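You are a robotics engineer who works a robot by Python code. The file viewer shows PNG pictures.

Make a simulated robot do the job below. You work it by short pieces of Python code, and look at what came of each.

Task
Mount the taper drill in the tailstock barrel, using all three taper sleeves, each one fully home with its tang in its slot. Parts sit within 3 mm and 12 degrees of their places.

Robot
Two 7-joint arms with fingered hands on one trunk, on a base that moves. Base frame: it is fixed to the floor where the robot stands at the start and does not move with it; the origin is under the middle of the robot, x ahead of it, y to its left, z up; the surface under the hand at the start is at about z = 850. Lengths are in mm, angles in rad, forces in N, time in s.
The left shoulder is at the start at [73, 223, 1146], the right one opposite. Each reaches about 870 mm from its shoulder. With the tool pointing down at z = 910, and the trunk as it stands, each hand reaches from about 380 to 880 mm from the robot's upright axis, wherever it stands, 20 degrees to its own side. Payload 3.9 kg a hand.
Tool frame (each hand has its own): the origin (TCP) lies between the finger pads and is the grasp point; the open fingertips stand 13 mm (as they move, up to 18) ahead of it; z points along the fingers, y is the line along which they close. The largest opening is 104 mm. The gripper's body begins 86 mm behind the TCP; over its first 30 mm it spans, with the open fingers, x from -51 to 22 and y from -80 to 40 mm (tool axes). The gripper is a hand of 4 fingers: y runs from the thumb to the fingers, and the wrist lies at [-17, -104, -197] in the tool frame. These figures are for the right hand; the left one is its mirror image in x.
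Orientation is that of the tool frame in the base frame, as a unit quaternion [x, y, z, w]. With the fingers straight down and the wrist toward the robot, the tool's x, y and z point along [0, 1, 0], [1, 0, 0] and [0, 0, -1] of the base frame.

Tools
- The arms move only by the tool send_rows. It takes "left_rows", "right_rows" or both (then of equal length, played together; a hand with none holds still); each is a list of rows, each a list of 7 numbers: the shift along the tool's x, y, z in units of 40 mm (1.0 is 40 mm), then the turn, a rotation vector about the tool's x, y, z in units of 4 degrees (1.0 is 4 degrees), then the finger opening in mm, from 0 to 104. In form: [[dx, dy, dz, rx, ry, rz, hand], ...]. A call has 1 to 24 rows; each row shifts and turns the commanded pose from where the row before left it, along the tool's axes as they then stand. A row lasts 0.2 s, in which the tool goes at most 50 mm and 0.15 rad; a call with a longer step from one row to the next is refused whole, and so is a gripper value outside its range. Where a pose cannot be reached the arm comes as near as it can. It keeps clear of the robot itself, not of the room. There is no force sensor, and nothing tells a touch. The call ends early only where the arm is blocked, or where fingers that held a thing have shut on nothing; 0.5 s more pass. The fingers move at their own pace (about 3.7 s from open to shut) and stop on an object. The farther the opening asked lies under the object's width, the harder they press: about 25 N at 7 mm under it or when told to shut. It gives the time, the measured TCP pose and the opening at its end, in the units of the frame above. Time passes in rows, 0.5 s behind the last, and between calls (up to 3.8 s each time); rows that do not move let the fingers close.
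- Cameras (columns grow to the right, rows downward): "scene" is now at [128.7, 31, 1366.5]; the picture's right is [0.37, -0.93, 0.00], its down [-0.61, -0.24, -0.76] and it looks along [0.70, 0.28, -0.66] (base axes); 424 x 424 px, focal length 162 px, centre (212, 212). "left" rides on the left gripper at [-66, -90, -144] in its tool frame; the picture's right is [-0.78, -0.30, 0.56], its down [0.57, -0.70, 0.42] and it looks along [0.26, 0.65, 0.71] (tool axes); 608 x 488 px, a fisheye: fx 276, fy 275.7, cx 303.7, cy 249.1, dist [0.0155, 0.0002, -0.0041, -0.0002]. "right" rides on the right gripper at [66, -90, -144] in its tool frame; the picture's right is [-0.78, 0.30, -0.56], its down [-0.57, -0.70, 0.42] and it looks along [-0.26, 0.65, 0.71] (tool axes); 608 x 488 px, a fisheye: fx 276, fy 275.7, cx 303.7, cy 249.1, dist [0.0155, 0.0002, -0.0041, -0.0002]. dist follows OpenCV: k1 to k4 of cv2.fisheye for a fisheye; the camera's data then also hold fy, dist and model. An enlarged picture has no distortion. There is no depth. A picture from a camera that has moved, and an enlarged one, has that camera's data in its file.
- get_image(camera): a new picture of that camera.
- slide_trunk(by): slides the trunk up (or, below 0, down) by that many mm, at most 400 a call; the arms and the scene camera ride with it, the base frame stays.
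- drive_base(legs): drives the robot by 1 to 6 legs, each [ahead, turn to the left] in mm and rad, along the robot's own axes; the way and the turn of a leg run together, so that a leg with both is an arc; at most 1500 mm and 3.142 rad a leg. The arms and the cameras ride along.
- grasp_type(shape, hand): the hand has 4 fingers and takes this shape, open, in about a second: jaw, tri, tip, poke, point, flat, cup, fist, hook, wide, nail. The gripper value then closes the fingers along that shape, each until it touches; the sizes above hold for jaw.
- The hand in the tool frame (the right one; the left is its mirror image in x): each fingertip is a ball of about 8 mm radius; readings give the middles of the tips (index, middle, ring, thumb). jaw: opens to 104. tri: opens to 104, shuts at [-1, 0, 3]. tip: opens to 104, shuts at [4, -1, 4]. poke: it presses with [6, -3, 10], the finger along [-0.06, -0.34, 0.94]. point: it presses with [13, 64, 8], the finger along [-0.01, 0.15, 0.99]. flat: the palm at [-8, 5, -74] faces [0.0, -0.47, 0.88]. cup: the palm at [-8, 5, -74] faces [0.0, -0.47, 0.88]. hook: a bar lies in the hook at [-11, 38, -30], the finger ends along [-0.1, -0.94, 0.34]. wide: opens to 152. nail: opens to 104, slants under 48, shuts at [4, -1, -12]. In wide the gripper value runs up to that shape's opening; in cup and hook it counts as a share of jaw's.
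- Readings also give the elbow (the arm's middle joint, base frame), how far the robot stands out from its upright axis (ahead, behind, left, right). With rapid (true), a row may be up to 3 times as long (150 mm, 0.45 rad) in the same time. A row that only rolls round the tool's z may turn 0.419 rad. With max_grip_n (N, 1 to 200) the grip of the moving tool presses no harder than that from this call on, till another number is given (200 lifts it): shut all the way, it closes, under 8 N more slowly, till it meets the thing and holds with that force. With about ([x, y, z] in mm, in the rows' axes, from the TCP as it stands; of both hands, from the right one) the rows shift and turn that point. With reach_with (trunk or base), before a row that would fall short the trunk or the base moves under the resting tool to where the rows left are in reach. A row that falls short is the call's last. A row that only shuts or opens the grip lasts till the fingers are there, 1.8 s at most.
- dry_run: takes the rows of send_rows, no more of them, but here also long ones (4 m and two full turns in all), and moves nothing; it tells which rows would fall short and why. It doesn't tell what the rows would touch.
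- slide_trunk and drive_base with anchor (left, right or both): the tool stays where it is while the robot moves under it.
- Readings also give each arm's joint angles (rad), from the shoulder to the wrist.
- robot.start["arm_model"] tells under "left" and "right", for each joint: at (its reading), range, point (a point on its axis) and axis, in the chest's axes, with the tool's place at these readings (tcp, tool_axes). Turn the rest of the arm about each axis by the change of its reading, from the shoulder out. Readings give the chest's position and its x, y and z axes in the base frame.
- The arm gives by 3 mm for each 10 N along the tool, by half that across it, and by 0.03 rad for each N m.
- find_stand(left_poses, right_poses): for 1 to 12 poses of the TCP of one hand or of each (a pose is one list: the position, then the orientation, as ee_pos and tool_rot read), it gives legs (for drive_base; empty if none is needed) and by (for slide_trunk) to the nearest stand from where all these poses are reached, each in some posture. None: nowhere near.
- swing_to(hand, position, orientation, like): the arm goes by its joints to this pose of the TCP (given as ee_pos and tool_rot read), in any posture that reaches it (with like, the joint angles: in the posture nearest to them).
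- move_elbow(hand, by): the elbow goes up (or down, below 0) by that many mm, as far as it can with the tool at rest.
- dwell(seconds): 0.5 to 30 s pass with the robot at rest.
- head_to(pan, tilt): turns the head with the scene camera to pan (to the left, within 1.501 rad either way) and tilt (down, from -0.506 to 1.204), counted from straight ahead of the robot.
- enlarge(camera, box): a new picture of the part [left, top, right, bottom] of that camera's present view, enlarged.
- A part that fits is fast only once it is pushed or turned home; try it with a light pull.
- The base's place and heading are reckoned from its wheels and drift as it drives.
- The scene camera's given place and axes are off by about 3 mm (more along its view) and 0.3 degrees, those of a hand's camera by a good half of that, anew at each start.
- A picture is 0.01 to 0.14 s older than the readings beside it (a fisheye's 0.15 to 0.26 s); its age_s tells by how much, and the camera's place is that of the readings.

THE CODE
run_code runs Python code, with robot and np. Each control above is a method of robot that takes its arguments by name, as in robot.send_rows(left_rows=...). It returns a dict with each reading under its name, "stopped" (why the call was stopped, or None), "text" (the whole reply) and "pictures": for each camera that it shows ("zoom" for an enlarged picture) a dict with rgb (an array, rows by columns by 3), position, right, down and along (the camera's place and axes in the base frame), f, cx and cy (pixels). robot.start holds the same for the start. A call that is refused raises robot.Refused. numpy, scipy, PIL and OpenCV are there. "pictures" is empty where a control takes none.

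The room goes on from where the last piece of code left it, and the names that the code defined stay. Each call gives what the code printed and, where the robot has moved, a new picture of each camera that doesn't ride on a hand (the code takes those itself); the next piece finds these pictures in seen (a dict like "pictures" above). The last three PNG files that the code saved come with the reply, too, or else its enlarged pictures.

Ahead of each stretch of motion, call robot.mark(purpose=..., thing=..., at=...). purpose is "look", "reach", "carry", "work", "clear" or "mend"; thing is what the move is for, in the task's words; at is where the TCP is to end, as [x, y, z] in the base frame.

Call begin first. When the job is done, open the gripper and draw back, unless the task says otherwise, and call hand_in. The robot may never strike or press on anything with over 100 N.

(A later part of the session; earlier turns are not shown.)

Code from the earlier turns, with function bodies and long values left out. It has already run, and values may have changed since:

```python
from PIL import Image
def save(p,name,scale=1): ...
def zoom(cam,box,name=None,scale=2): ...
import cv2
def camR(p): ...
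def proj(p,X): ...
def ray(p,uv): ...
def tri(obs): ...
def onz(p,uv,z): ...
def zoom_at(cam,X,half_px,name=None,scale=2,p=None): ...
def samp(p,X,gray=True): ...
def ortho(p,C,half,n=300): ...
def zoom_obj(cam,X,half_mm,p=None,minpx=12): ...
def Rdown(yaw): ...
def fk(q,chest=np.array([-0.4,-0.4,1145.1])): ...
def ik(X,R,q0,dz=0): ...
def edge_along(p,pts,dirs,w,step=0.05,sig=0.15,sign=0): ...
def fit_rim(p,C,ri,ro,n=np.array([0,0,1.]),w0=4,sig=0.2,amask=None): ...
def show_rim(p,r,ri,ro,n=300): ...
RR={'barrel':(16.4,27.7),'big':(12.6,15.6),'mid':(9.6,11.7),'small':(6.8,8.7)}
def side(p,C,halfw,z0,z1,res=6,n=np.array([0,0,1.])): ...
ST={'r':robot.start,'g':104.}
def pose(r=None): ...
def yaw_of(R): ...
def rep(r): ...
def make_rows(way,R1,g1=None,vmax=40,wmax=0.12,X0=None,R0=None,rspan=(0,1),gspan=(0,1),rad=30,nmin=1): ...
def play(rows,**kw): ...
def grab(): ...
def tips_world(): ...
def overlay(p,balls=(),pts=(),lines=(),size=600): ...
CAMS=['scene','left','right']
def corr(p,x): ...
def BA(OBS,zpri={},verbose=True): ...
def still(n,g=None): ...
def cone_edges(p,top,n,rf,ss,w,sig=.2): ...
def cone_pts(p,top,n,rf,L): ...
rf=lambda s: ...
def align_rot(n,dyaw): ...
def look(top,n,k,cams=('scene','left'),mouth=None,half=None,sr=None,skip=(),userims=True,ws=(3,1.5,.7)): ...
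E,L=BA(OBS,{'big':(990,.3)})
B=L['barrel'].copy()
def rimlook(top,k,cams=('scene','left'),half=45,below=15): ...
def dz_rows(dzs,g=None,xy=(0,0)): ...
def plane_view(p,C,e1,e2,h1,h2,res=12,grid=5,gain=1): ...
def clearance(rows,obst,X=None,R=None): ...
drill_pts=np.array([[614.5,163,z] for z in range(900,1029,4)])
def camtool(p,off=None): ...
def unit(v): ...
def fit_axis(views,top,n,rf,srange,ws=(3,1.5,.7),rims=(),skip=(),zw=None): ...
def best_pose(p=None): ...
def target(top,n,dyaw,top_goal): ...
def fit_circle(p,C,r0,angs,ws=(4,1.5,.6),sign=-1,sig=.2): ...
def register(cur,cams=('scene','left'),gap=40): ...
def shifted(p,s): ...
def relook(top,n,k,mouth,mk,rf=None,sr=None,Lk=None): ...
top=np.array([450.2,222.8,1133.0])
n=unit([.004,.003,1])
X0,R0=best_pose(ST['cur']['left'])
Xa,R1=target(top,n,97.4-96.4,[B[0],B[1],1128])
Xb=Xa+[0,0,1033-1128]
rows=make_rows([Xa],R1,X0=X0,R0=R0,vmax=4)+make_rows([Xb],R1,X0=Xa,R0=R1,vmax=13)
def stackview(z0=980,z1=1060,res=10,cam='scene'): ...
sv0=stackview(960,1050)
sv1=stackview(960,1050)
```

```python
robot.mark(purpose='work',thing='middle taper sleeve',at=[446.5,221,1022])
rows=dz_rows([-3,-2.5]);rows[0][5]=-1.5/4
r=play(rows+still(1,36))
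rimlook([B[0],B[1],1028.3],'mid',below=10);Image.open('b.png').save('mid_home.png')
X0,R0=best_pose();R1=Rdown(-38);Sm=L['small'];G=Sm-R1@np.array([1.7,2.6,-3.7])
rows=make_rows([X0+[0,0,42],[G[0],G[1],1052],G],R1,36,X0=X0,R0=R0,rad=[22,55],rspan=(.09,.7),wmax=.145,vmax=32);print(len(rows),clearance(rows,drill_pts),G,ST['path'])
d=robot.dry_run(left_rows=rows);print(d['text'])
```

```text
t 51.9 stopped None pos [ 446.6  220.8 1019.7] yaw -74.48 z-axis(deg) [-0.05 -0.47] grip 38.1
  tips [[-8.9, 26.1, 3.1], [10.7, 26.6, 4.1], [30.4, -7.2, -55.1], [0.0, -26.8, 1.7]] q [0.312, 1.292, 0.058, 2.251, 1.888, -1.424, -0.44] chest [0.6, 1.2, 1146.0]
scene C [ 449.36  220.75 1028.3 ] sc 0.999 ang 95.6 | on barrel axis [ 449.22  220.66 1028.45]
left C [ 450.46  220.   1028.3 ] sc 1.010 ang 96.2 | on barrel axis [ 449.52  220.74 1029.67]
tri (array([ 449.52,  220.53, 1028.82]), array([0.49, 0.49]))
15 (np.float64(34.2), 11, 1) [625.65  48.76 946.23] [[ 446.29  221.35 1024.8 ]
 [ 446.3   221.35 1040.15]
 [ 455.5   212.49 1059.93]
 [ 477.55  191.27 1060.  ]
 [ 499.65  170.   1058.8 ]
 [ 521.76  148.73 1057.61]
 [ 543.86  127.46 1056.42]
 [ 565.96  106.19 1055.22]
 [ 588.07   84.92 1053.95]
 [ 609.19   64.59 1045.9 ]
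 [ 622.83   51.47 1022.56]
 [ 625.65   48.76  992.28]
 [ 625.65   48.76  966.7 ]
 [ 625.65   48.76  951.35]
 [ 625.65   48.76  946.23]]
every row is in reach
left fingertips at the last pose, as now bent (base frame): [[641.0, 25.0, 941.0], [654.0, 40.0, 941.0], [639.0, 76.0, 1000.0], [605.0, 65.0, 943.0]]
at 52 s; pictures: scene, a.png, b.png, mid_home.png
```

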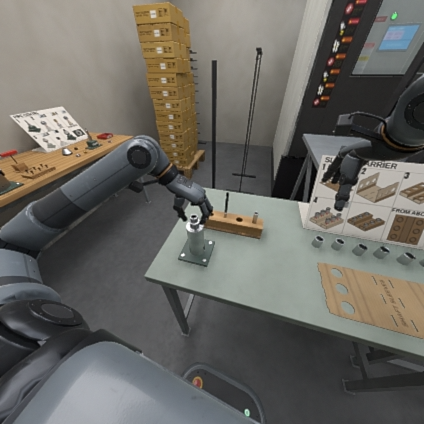

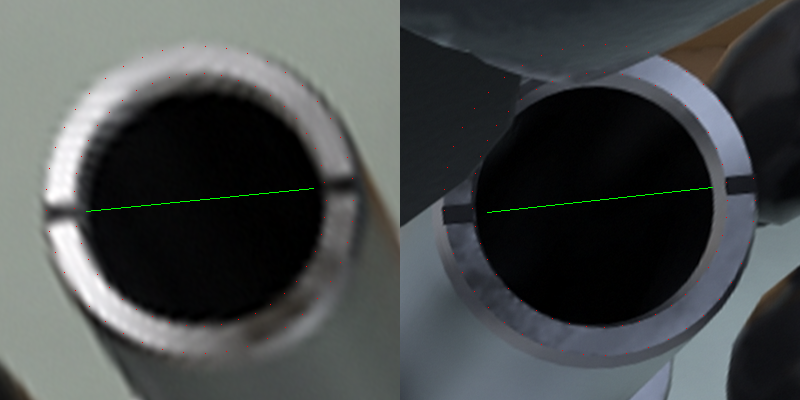

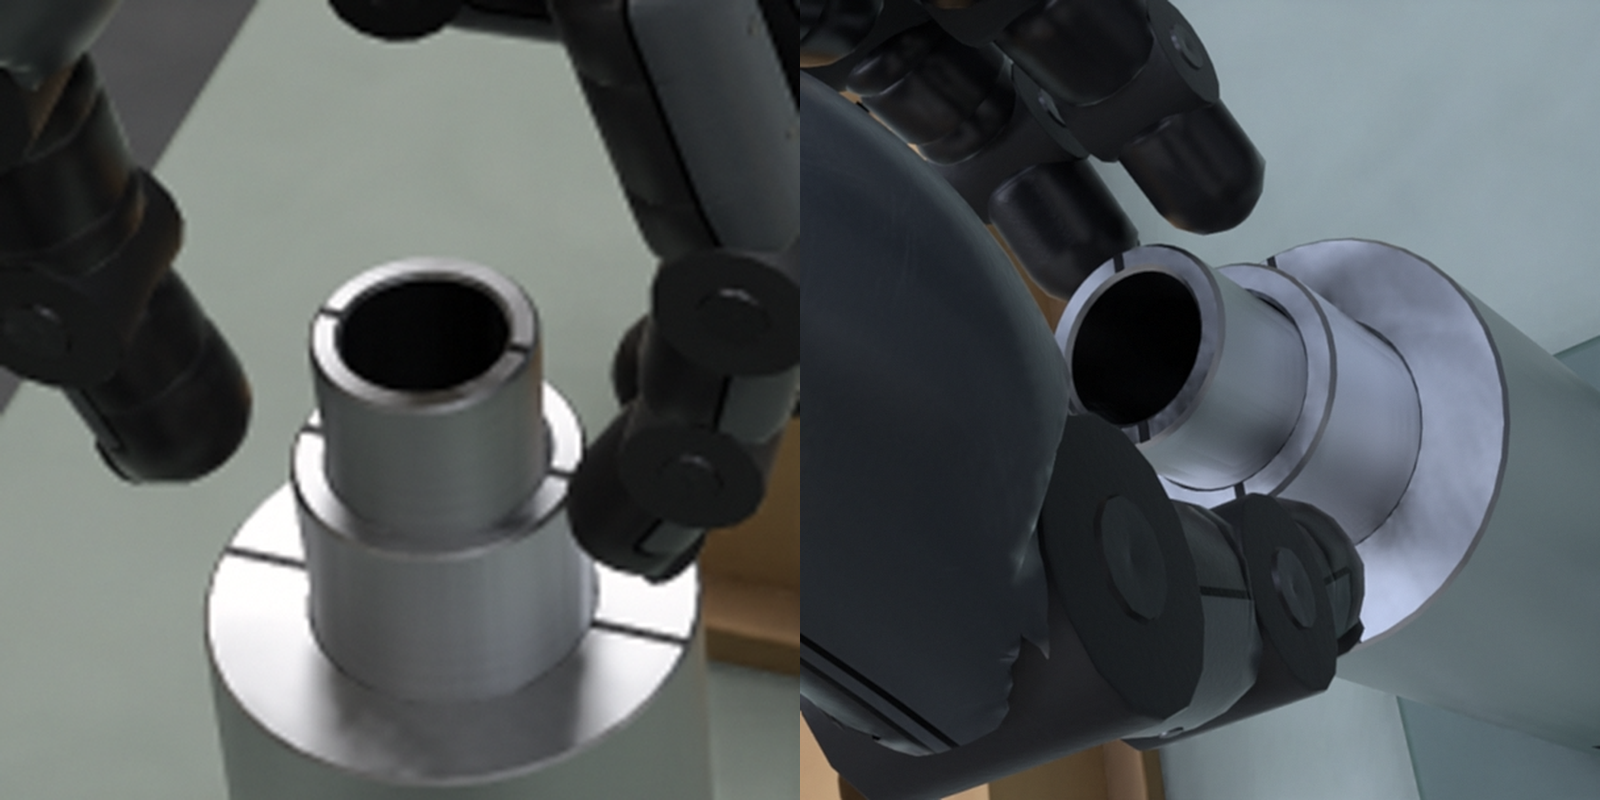

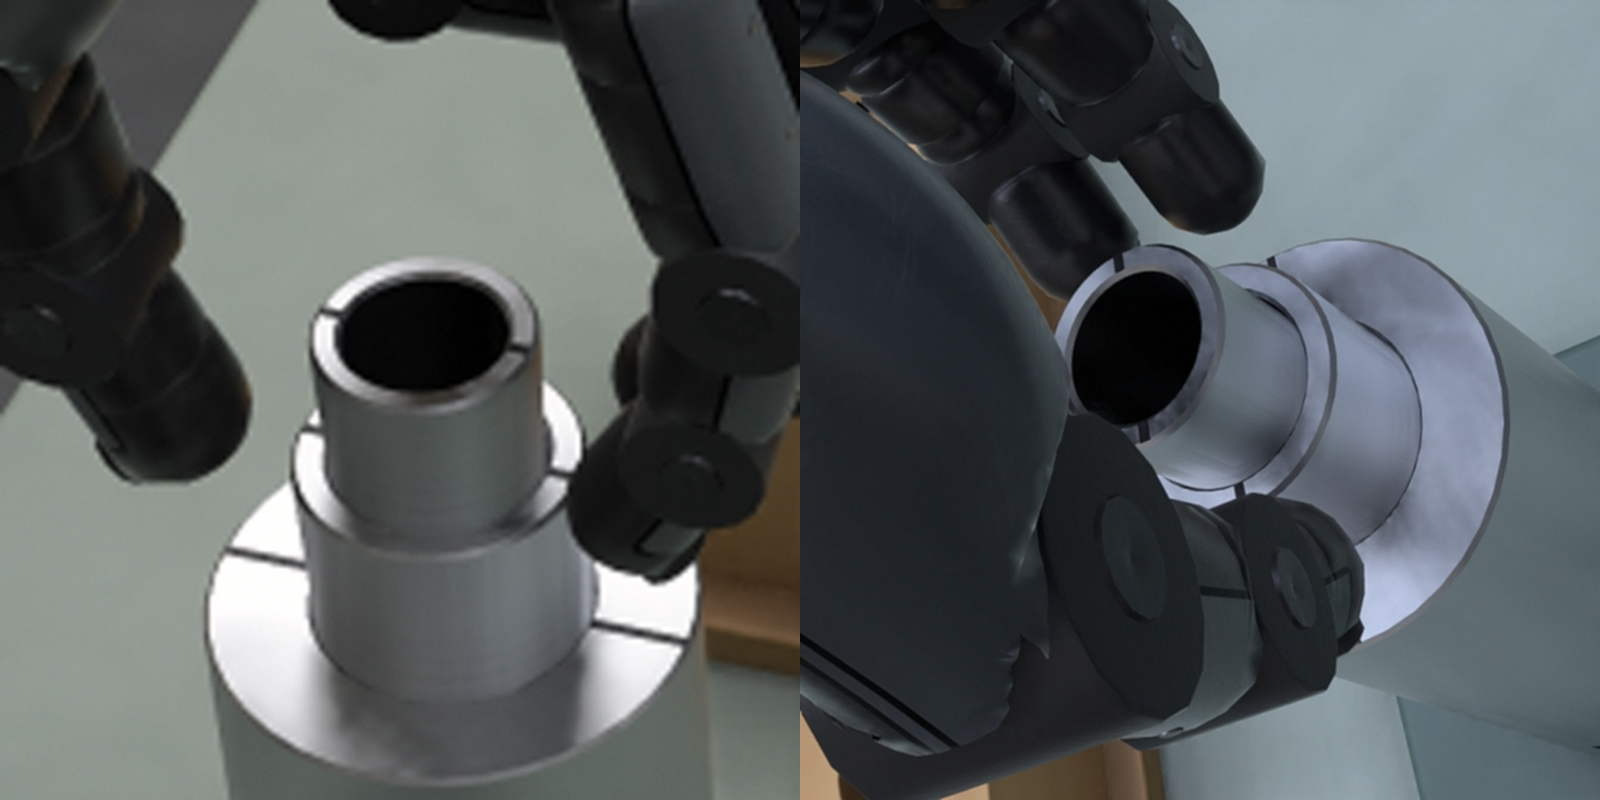

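```python
rows=make_rows([X0+[0,0,48],[G[0],G[1],1050],G],R1,34,X0=X0,R0=R0,rad=[22,55],rspan=(.1,.7),gspan=(.2,.5),wmax=.145,vmax=30);print(len(rows),clearance(rows,drill_pts))
robot.mark(purpose='reach',thing='small taper sleeve',at=G.tolist())
r=play(rows)
ST['zw']=10
top,n=look(Sm,np.array([0,0,1.]),'small',cams=('scene','left','right'),sr=(15,48))
pl=ST['rims'][1][0];C=ST['rims'][1][1]['C']
Xc,Rc=camtool(ST['cur']['left']);X,R=best_pose(ST['cur']['left']);print(Xc,X)
print('by cam',Rc.T@(C-Xc),'by best pose',R.T@(top-X))
Image.open('b.png').save('b3.png')
```

```text
16 (np.float64(34.2), 12, 1)
t 55.7 stopped None pos [626.3  48.3 945.3] yaw -37.79 z-axis(deg) [ 0.05 -0.1 ] grip 36.3
  tips [[-9.0, 25.0, 4.2], [11.1, 24.6, 3.5], [30.4, -6.7, -53.7], [0.3, -25.9, 2.9]] q [0.962, 0.792, -0.831, 1.815, 1.009, -1.199, 0.421] chest [0.7, 1.1, 1146.0]
scene {'C': array([628.76,  48.4 , 949.93]), 'sc': np.float64(1.0008573157785718), 'ang': np.float64(121.125), 'm': [np.float64(121.25), np.float64(301.0)], 'rms': np.float64(0.06728017439871925)}
left {'C': array([629.6 ,  47.09, 949.93]), 'sc': np.float64(1.0138174618929943), 'ang': np.float64(121.375), 'm': [np.float64(121.0), np.float64(301.75)], 'rms': np.float64(0.07175955862032835)}
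right {'C': array([628.93,  49.26, 949.93]), 'sc': np.float64(1.0099854230773908), 'ang': np.float64(121.25), 'm': [np.float64(121.75), np.float64(300.75)], 'rms': np.float64(0.06182959081554129)}
top [628.86  48.51 949.93] lean(deg) [4.83 0.79] dr 0.06 inliers [(0, -1, 47), (0, 1, 17), (1, -1, 33), (1, 1, 50), (2, -1, 39), (2, 1, 43)]
bottom [621.1   47.25 858.27]
[626.72  47.88 946.54] [626.51  48.09 945.92]
by cam [ 1.13  2.76 -3.38] by best pose [ 1.77  1.6  -4.01]
at 56 s; pictures: scene, a.png
```

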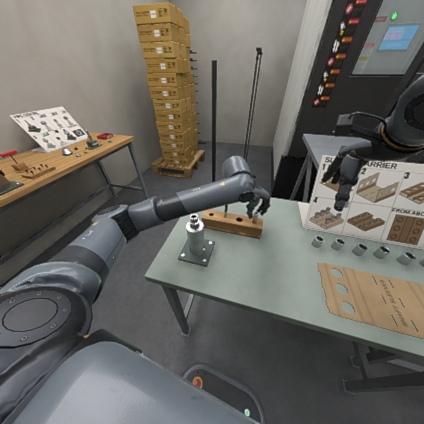

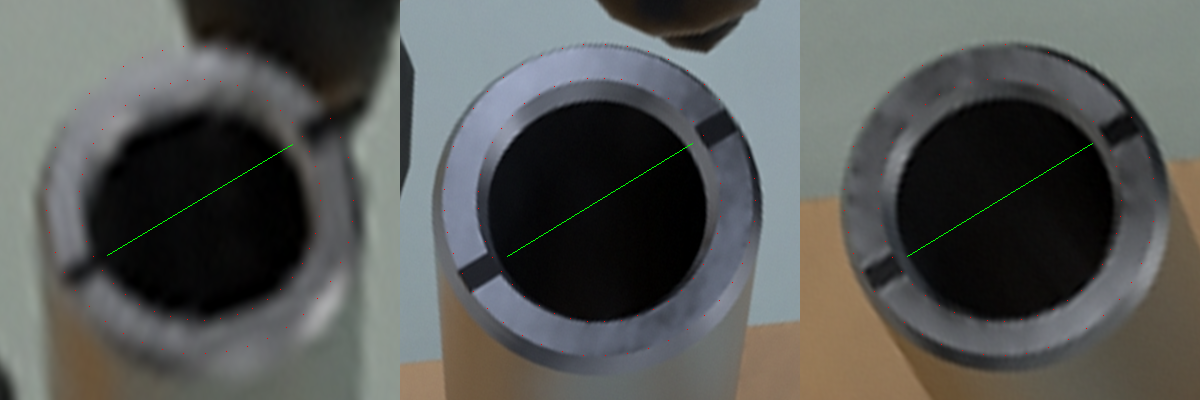

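```python
r=play([[-.4/40,0,0,0,0,0,28.]]+still(1,7.5))
top,n=look(Sm+[0,0,.4],np.array([0,0,1.]),'small',cams=('left','right'),sr=(15,48))
C=ST['rims'][0][1]['C']
Xc,Rc=camtool(ST['cur']['left']);X,R=best_pose(ST['cur']['left']);print(Xc,X)
print('by cam',Rc.T@(C-Xc),'by best pose',R.T@(top-X))
```

```text
t 57.8 stopped None pos [625.5  46.  947. ] yaw -37.89 z-axis(deg) [ 0.05 -0.36] grip 10.3
  tips [[-6.9, 5.7, 1.4], [11.4, 15.9, 4.0], [30.3, -6.9, -59.7], [-2.8, -7.1, 0.7]] q [0.96, 0.791, -0.831, 1.82, 1.007, -1.199, 0.422] chest [0.4, -0.9, 1147.3]
left {'C': array([628.07,  46.93, 950.33]), 'sc': np.float64(0.9998818442253854), 'ang': np.float64(173.0), 'm': [np.float64(169.25), np.float64(356.75)], 'rms': np.float64(0.2111560301066877)}
right {'C': array([632.45,  51.64, 950.33]), 'sc': np.float64(1.0353632887851902), 'ang': np.float64(108.125), 'm': [np.float64(112.0), np.float64(284.25)], 'rms': np.float64(0.04657351390385589)}
top [628.07  46.98 950.33] lean(deg) [-0.24 -1.53] dr -0.11 inliers [(0, -1, 30), (0, 1, 25), (1, -1, 28), (1, 1, 34)]
bottom [628.46  49.44 858.36]
[625.97  46.53 946.18] [625.74  46.26 946.59]
by cam [ 1.59  1.43 -4.15] by best pose [ 1.99  1.42 -3.74]
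at 58 s; pictures: scene, a.png, b.png
```

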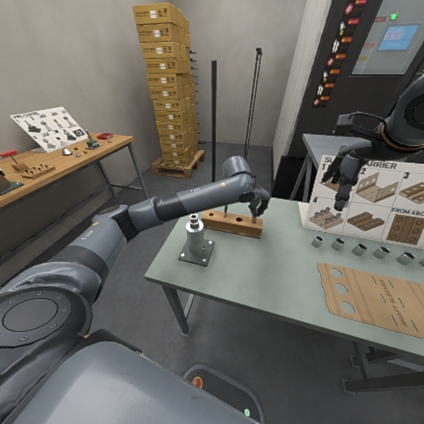

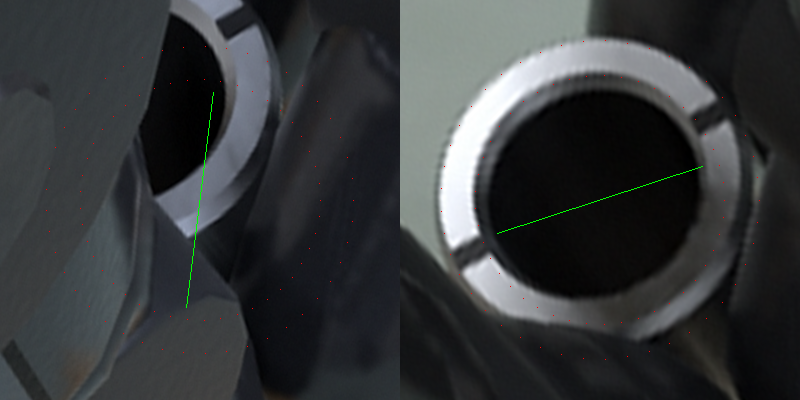

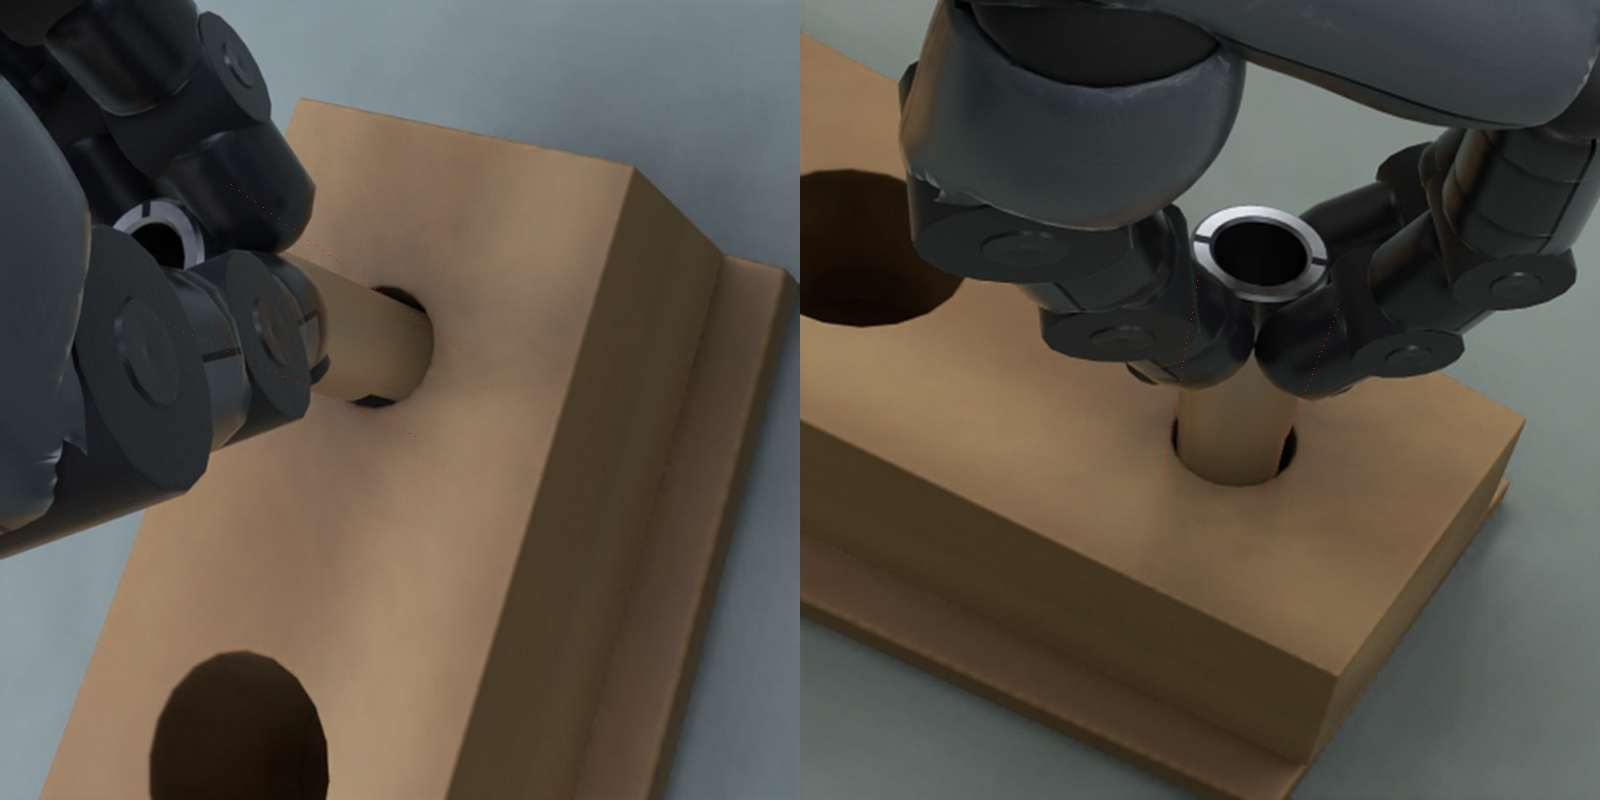

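```python
robot.mark(purpose='mend',thing='small taper sleeve',at=[627,49,946])
r=play(still(1,30))
def find_hole(p,C,ri,ro,search=12):
    half=search+ro+2;res=6;n_=int(2*half*res);o=ortho(p,C,half,n_).mean(2).astype(np.float32)
    m=int((ro+.2)*res);g=(np.arange(2*m+1)-m)/res;rr=np.hypot(g[:,None],g[None,:])
    K=((rr>ri)&(rr<ro))/((rr>ri)&(rr<ro)).sum()-1.0*(rr<ri-.7)/(rr<ri-.7).sum()
    S=cv2.filter2D(np.log(o+10),-1,K.astype(np.float32));S[:m]=S[-m:]=-9;S[:,:m]=S[:,-m:]=-9
    i,j=np.unravel_index(S.argmax(),S.shape);k=2*half/n_
    return np.array([C[0]-((i+.5)*k-half),C[1]-((j+.5)*k-half),C[2]])
cur=grab();Cs=[find_hole(corr(zoom_obj(c,Sm,28,cur[c]),E[c]),Sm,*RR['small']) for c in CAMS];print(Cs)
t0=np.median(Cs,0);n0=unit(t0-[628.75,48.5,868])
top,n=look(t0,n0,'small',cams=('scene','left','right'),sr=(15,48));print(np.degrees(n0))
C=ST['rims'][1][1]['C']
Xc,Rc=camtool(ST['cur']['left']);X,R=best_pose(ST['cur']['left']);print(Xc,X)
print('by cam',Rc.T@(C-Xc),'by best pose',R.T@(top-X))
Image.open('b.png').resize((1800,600)).save('b.png')
```

```text
t 59.1 stopped None pos [624.4  49.1 945.9] yaw -37.79 z-axis(deg) [-0.1  -0.31] grip 29.0
  tips [[-9.6, 22.3, 3.8], [11.3, 22.4, 4.0], [31.2, -6.8, -54.9], [-0.5, -23.9, 3.3]] q [0.97, 0.801, -0.843, 1.82, 1.014, -1.192, 0.428] chest [0.9, -0.5, 1146.1]
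[array([633.34,  53.75, 949.93]), array([632.84,  53.59, 949.93]), array([633.17,  52.58, 949.93])]
scene {'C': array([633.9 ,  53.56, 949.89]), 'sc': np.float64(0.9804126920446178), 'ang': np.float64(111.875), 'm': [np.float64(110.25), np.float64(293.5)], 'rms': np.float64(0.06657535143925841)}
left {'C': array([633.56,  53.89, 949.89]), 'sc': np.float64(0.9885732108841512), 'ang': np.float64(115.25), 'm': [np.float64(119.0), np.float64(291.5)], 'rms': np.float64(0.06746761588203043)}
right {'C': array([633.69,  53.08, 949.93]), 'sc': np.float64(0.9704416855957192), 'ang': np.float64(111.625), 'm': [np.float64(111.25), np.float64(292.0)], 'rms': np.float64(0.04999136439164786)}
top [633.78  53.59 949.93] lean(deg) [2.45 4.22] dr 0.09 inliers [(0, -1, 33), (0, 1, 50), (1, -1, 17), (1, 1, 50), (2, -1, 49), (2, 1, 50)]
bottom [629.85  46.82 858.27]
[ 3.08  3.54 57.1 ]
[624.85  48.96 946.57] [624.63  49.03 946.23]
by cam [ 9.23  3.87 -3.33] by best pose [ 9.2   4.45 -3.72]
at 59 s; pictures: scene, a.png, b.png
```

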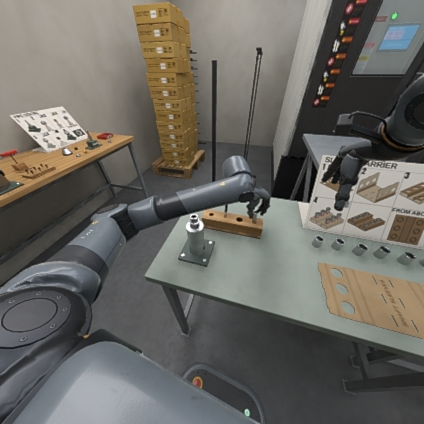

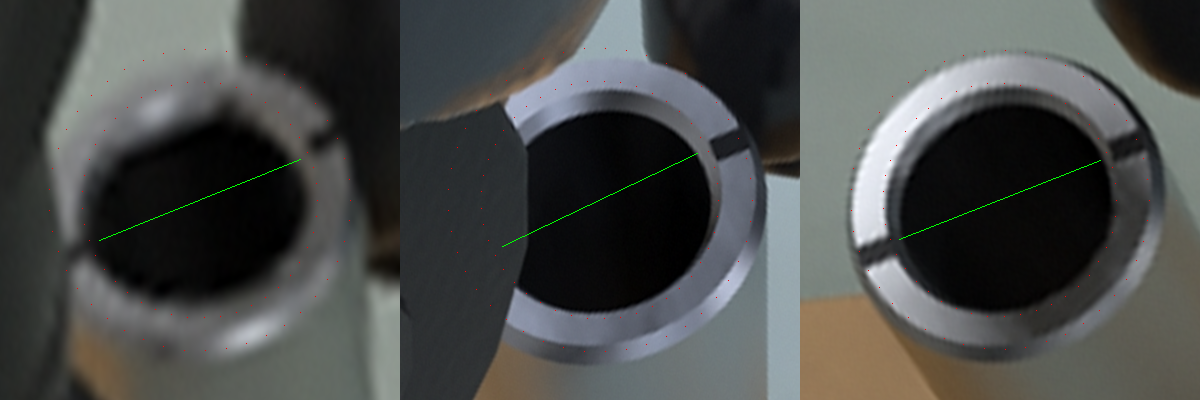

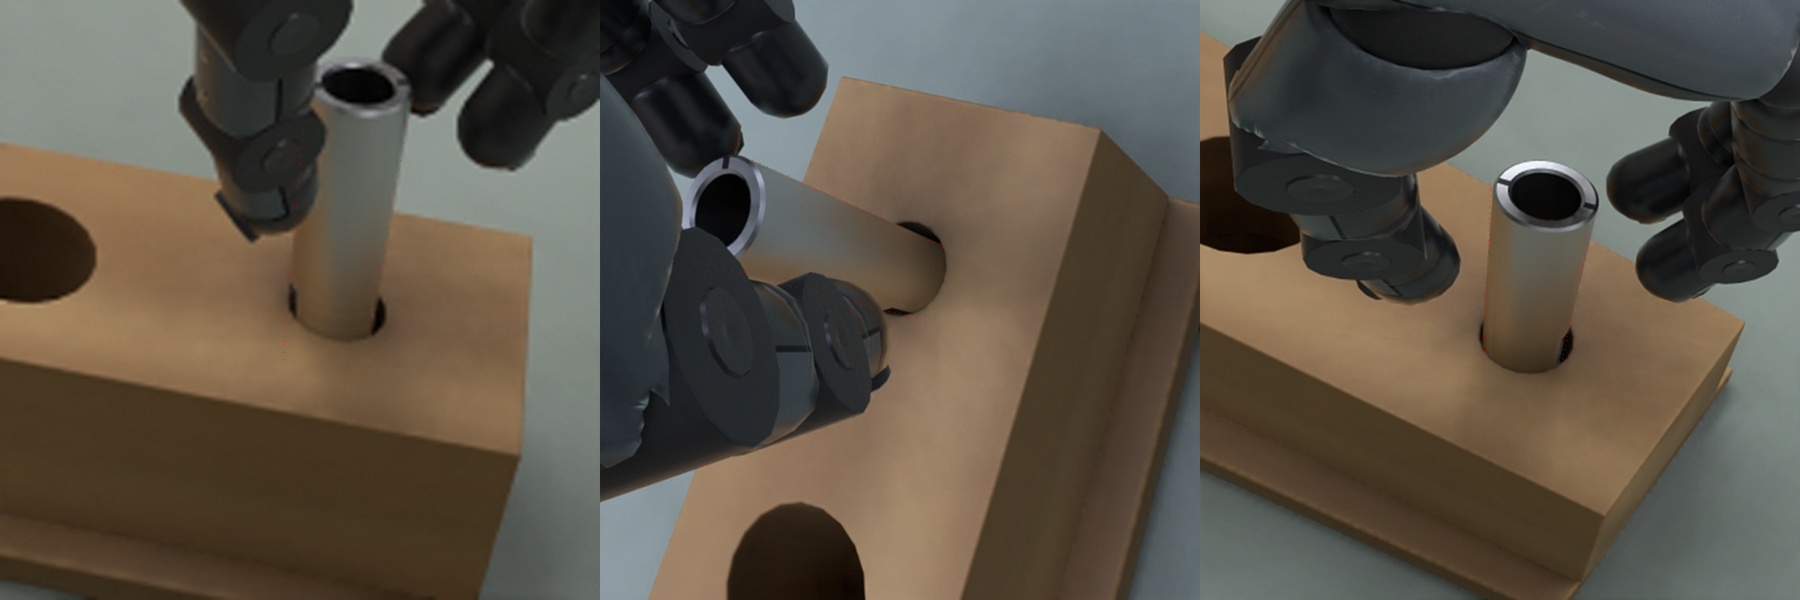

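```python
n=unit([np.radians(3.6),np.radians(4.3),1])
R1=align_rot(n,0).T@Rdown(-40);G=top-R1@np.array([0.7,1.8,-3.8])
X0,R0=best_pose(ST['cur']['left']);print(G,X0)
robot.mark(purpose='mend',thing='small taper sleeve',at=G.tolist())
r=play(make_rows([G],R1,24,X0=X0,R0=R0,vmax=5,wmax=.06,gspan=(.6,1))+still(2,0),max_grip_n=7)
top,n=look(top,n,'small',cams=('left','right'),sr=(15,48),ws=(2,1.2,.6))
C=ST['rims'][0][1]['C']
Xc,Rc=camtool(ST['cur']['left']);X,R=best_pose(ST['cur']['left']);print(Xc,X)
print('by cam',Rc.T@(C-Xc),'by best pose',R.T@(top-X))
```

```text
[631.72  53.93 946.22] [624.63  49.03 946.23]
t 62.2 stopped None pos [633.3  53.8 947. ] yaw -40.41 z-axis(deg) [-3.56 -4.04] grip 5.5
  tips [[-8.0, 13.7, 5.0], [10.3, 2.3, 2.8], [30.5, -6.8, -60.9], [0.2, -14.8, 3.8]] q [0.967, 0.798, -0.794, 1.745, 1.159, -1.166, 0.314] chest [0.9, -0.5, 1146.1]
left {'C': array([630.99,  50.55, 950.34]), 'sc': np.float64(0.9956848187985098), 'ang': np.float64(166.75), 'm': [np.float64(163.5), np.float64(350.0)], 'rms': np.float64(0.06878854899253284)}
right {'C': array([631.51,  50.54, 950.3 ]), 'sc': np.float64(1.0079204615961426), 'ang': np.float64(107.875), 'm': [np.float64(108.75), np.float64(287.0)], 'rms': np.float64(0.03605756603560373)}
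top [631.59  50.56 949.93] lean(deg) [-2.34 -0.4 ] dr 0.23 inliers [(0, -1, 23), (0, 1, 25), (1, -1, 46), (1, 1, 46)]
bottom [635.35  51.19 858.01]
[632.92  53.15 944.93] [633.11  53.48 945.96]
by cam [-3.72  0.21 -5.09] by best pose [-3.57  0.73 -3.65]
at 62 s; pictures: scene, a.png, b.png
```

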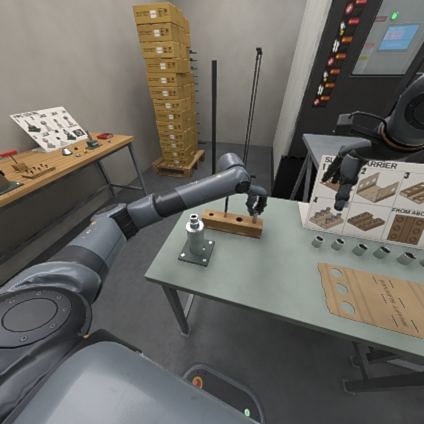

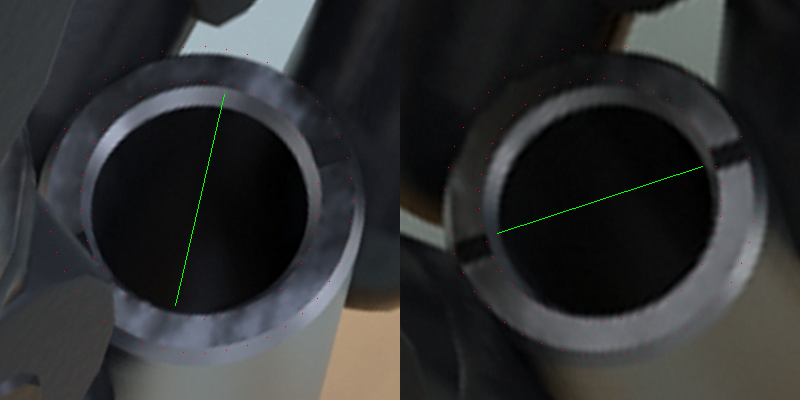

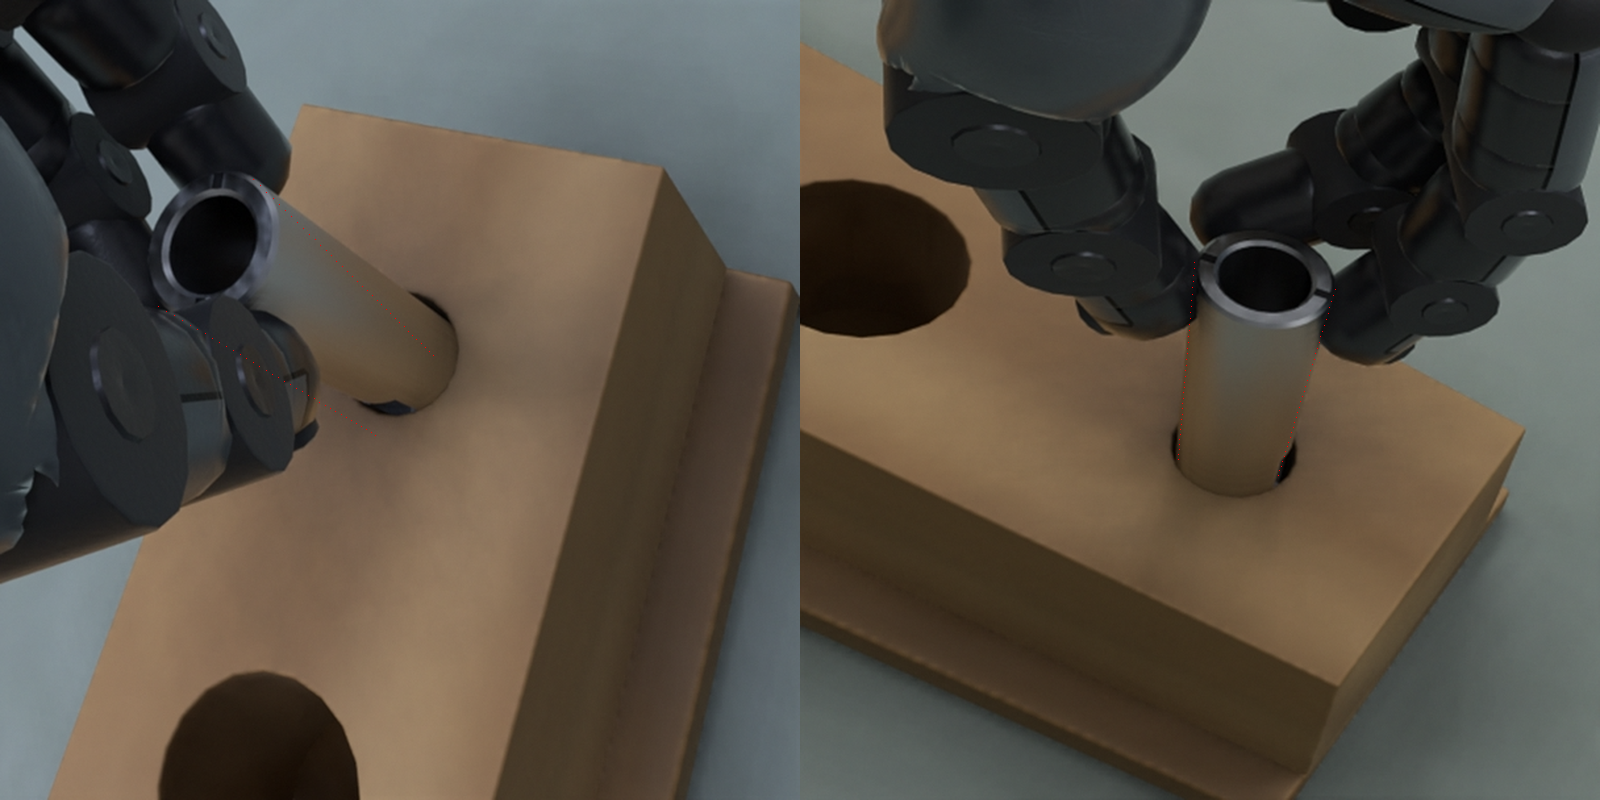

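```python
top,n=look(np.array([631.3,50.5,950.2]),unit([.04,.04,1]),'small',cams=('scene','left','right'),sr=(18,48),ws=(2,1.2,.6))
Xc,Rc=camtool(ST['cur']['left']);X,R=best_pose(ST['cur']['left'])
print('by best pose',R.T@(top-X),np.degrees(R.T@n))
Image.open('b.png').resize((1800,600)).save('b.png')
```

```text
scene {'C': array([630.18,  50.01, 950.26]), 'sc': np.float64(0.9843000303165127), 'ang': np.float64(93.0), 'm': [np.float64(95.25), np.float64(270.75)], 'rms': np.float64(0.08473391565565702)}
left {'C': array([631.07,  50.41, 950.21]), 'sc': np.float64(0.9847734649349267), 'ang': np.float64(167.125), 'm': [np.float64(163.25), np.float64(351.0)], 'rms': np.float64(0.05506608766725307)}
right {'C': array([631.48,  50.51, 950.19]), 'sc': np.float64(0.9874744135120646), 'ang': np.float64(109.375), 'm': [np.float64(109.75), np.float64(289.0)], 'rms': np.float64(0.04542592508154275)}
top [631.23  50.38 950.2 ] lean(deg) [2.7  2.52] dr 0.05 inliers [(0, -1, 27), (0, 1, 3), (1, -1, 39), (1, 1, 49), (2, -1, 49), (2, 1, 49)]
bottom [626.89  46.34 858.39]
by best pose [-3.96  0.57 -3.88] [ -1.68   0.35 -57.27]
at 62 s; pictures: a.png, b.png
```

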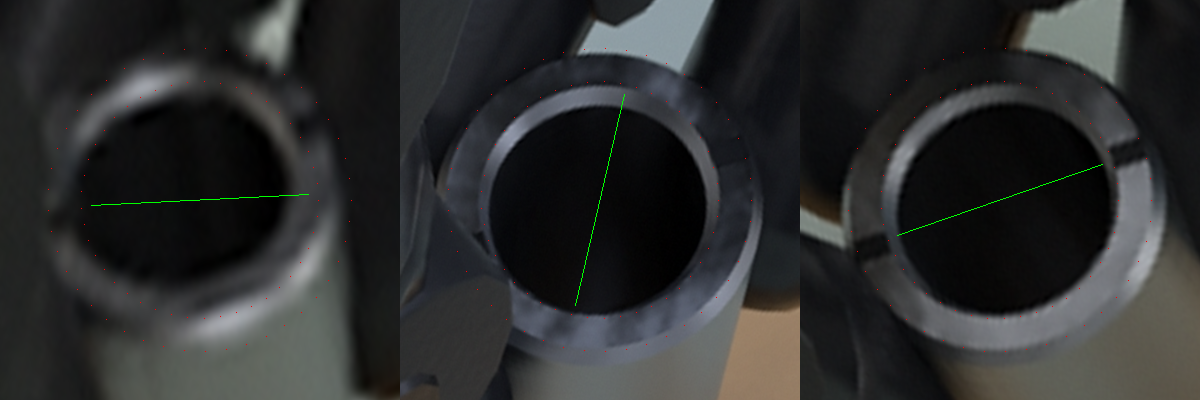

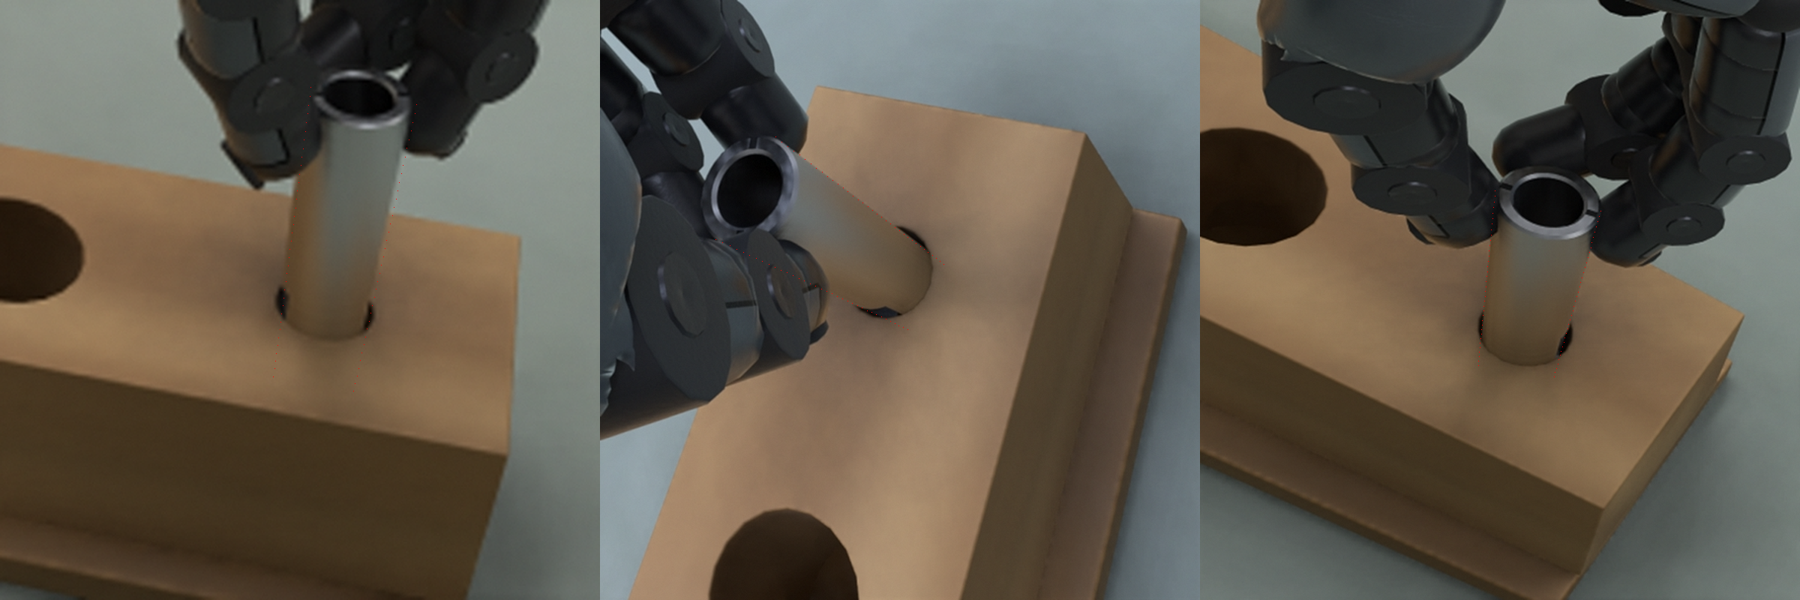

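```python
X0,R0=best_pose(ST['cur']['left']);inhand=(R0.T@(top-X0),R0.T@n)
BOX=[250,250,390,390]
h0=zoom('left',BOX)
robot.mark(purpose='carry',thing='small taper sleeve',at=[452.5,223,1041.5])
r=play(make_rows([X0+n*28],R0,X0=X0,R0=R0,vmax=12))
h1=zoom('left',BOX)
X,R=best_pose();top,n=look(X+R@inhand[0],R@inhand[1],'small',cams=('left','right'),sr=(18,70),ws=(2,1.2,.6))
print('by best pose',R.T@(top-X),np.degrees(R.T@n))
Image.fromarray(np.hstack([h0['rgb'],h1['rgb']])).save('c.png')
```

```text
t 63.4 stopped None pos [633.4  53.3 973.5] yaw -40.41 z-axis(deg) [-3.56 -4.04] grip 5.4
  tips [[-8.0, 13.7, 5.0], [10.6, 0.9, 2.0], [30.1, -5.1, -64.8], [0.2, -14.8, 3.8]] q [1.009, 0.803, -0.766, 1.747, 1.194, -1.213, 0.319] chest [1.1, -0.5, 1146.1]
left {'C': array([631.28,  50.26, 977.94]), 'sc': np.float64(1.0130968143742596), 'ang': np.float64(131.25), 'm': [np.float64(133.75), np.float64(308.75)], 'rms': np.float64(0.06381607580969906)}
right {'C': array([632.77,  50.19, 977.87]), 'sc': np.float64(1.017647933599629), 'ang': np.float64(108.0), 'm': [np.float64(108.25), np.float64(287.75)], 'rms': np.float64(0.07448160083708988)}
top [632.63  50.1  977.95] lean(deg) [2.42 0.71] dr 0.02 inliers [(0, -1, 24), (0, 1, 50), (1, -1, 46), (1, 1, 38)]
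bottom [628.75  48.95 886.04]
by best pose [-3.06  1.81 -3.97] [ -3.28   1.29 -57.19]
at 63 s; pictures: scene, a.png, b.png, c.png
```

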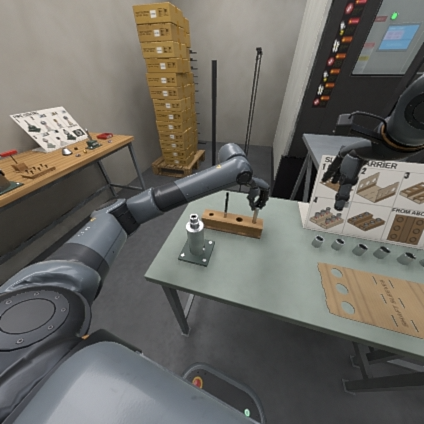

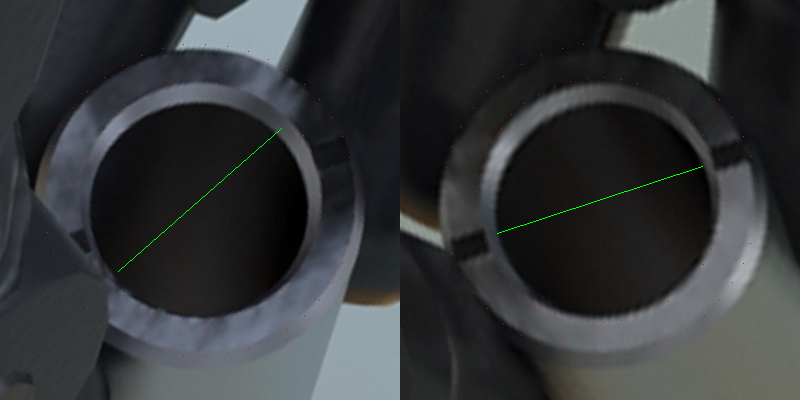

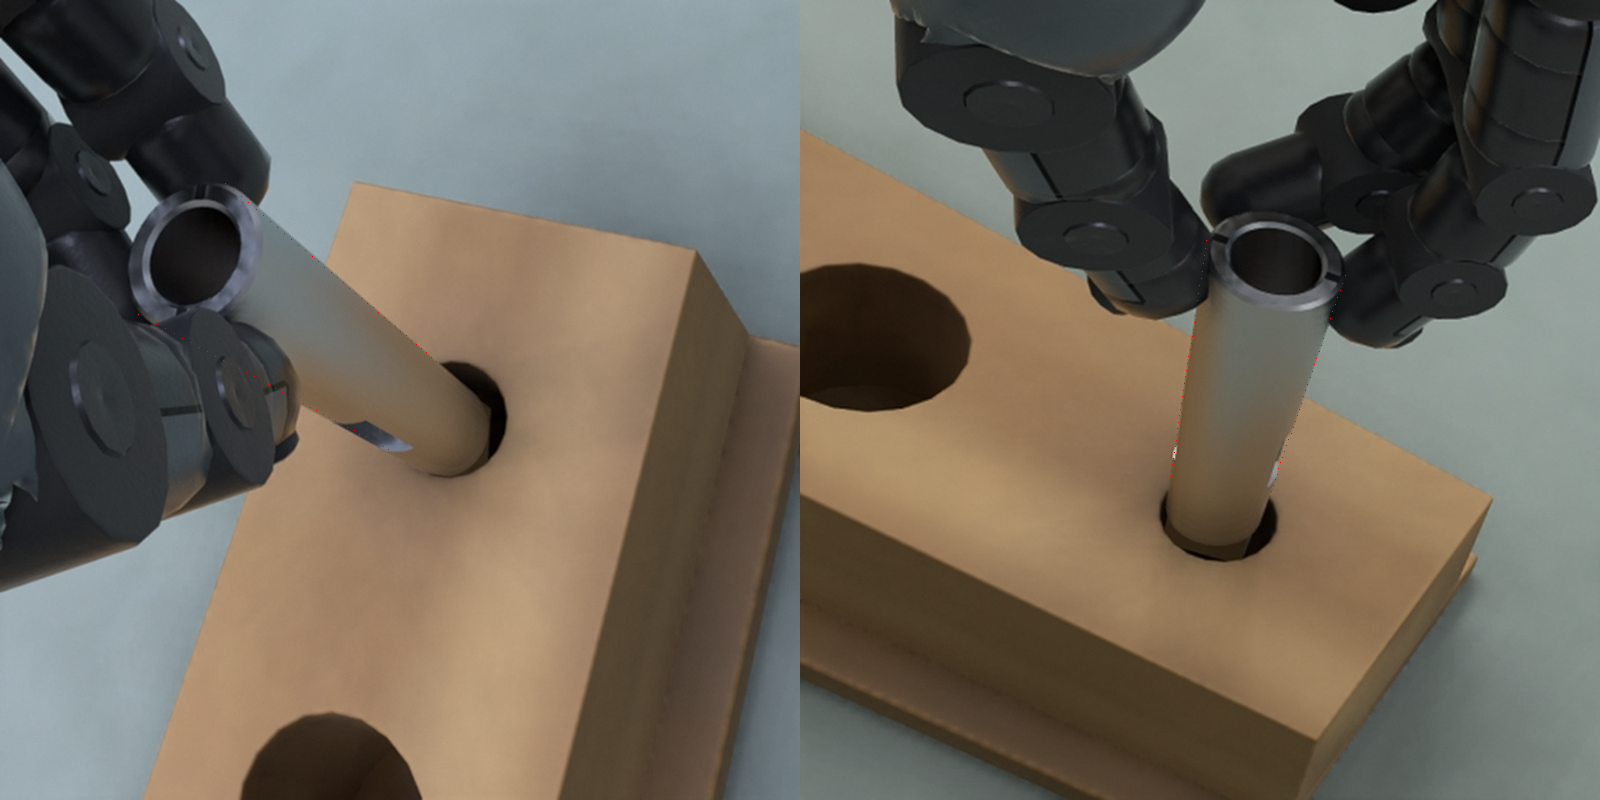

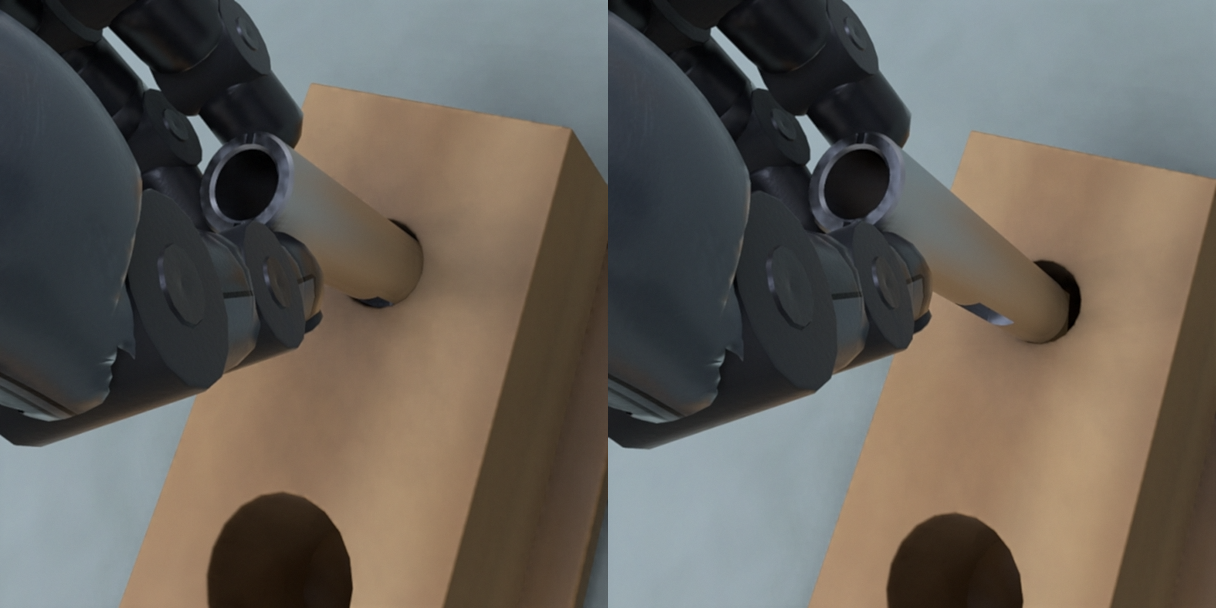

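```python
X0,R0=best_pose(ST['cur']['left']);top=X0+R0@np.array([-3.7,0.7,-4.0]);inhand=(R0.T@(top-X0),R0.T@n)
S2=np.array([B[0],B[1]+.1,1028.5]);A2=96.0
X1,R1=target(top,n,A2-108,S2+[0,0,92+12])
rows=make_rows([X0+[1,0,60],[520,152,1134],X1],R1,X0=X0,R0=R0,rad=[35,45],vmax=26,wmax=.1,rspan=(.1,.9));print(len(rows),clearance(rows,drill_pts),ST['path'])
d=robot.dry_run(left_rows=rows+[[0,0,105/40,0,0,0,0]]);print(d['text'])
assert 'every row is in reach' in d['text']
r=play(rows)
X,R=best_pose();ST['zw']=.5;top,n=look(X+R@inhand[0],R@inhand[1],'small',mouth=(S2,'mid'))
top,n=relook(top,n,'small',S2,'mid')
print('by best pose',R.T@(top-X),np.degrees(R.T@n))
```

```text
16 (np.float64(22.5), 0, 1) [[ 633.05   53.31  977.96]
 [ 633.26   53.31  990.69]
 [ 632.74   54.05 1011.86]
 [ 625.81   60.3  1035.34]
 [ 612.1    72.25 1052.96]
 [ 596.07   86.13 1067.07]
 [ 580.03  100.02 1081.18]
 [ 564.    113.9  1095.29]
 [ 547.96  127.79 1109.39]
 [ 531.27  142.73 1121.43]
 [ 513.65  159.44 1128.97]
 [ 495.76  177.33 1131.63]
 [ 478.11  195.65 1130.49]
 [ 463.44  210.95 1129.26]
 [ 454.63  220.12 1128.53]
 [ 451.7   223.18 1128.28]]
every row is in reach
left fingertips at the last pose, as now bent (base frame): [[451.0, 202.0, 1019.0], [458.0, 224.0, 1021.0], [472.0, 244.0, 1085.0], [440.0, 229.0, 1020.0]]
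t 67.0 stopped None pos [ 452.2  222.5 1128.3] yaw -52.15 z-axis(deg) [-1.82 -3.16] grip 4.4
  tips [[-8.0, 13.7, 5.0], [11.1, 2.7, 3.6], [30.1, -5.1, -64.8], [0.2, -14.8, 3.8]] q [0.487, 1.396, 0.168, 2.229, 1.922, -1.471, 0.045] chest [1.8, -0.3, 1146.7]
scene {'C': array([ 447.93,  219.95, 1132.3 ]), 'sc': np.float64(1.0392214190431022), 'ang': np.float64(85.625), 'm': [np.float64(89.5), np.float64(261.75)], 'rms': np.float64(0.05586242623665871)}
left {'C': array([ 447.95,  221.78, 1132.3 ]), 'sc': np.float64(0.9896171661433271), 'ang': np.float64(125.875), 'm': [np.float64(124.75), np.float64(307.0)], 'rms': np.float64(0.03353909889053153)}
top [ 449.64  220.95 1131.01] lean(deg) [0.97 0.11] dr 0.02 inliers [(0, -1, 50), (0, 1, 49), (1, -1, 17), (1, 1, 48)]
bottom [ 448.09  220.77 1039.02]
scene barrel seen at [449.45 220.4  987.87] r 27.39 119 shift [-0.1   0.11 -0.03]
left barrel seen at [447.18 222.62 987.87] r 27.37 139 shift [ 1.82 -2.01  0.92]
 mouth scene {'C': array([ 449.12,  220.62, 1028.5 ]), 'sc': np.float64(0.9997117735786869), 'ang': np.float64(95.625), 'm': [np.float64(95.5), np.float64(275.75)], 'rms': np.float64(0.040429909262113206)}
 mouth left {'C': array([ 449.42,  220.55, 1028.5 ]), 'sc': np.float64(1.0069900870736066), 'ang': np.float64(95.625), 'm': [np.float64(95.75), np.float64(275.5)], 'rms': np.float64(0.019629677582297944)}
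top [ 448.37  220.33 1131.91] lean(deg) [1.02 0.1 ] dr -0.11 inliers [(0, -1, 50), (0, 1, 49), (1, -1, 48), (1, 1, 50)]
bottom [ 446.74  220.18 1039.92]
by best pose [-4.5   0.73 -3.55] [ -2.43   1.91 -57.21]
at 67 s; pictures: scene, a.png, b.png, c.png
```

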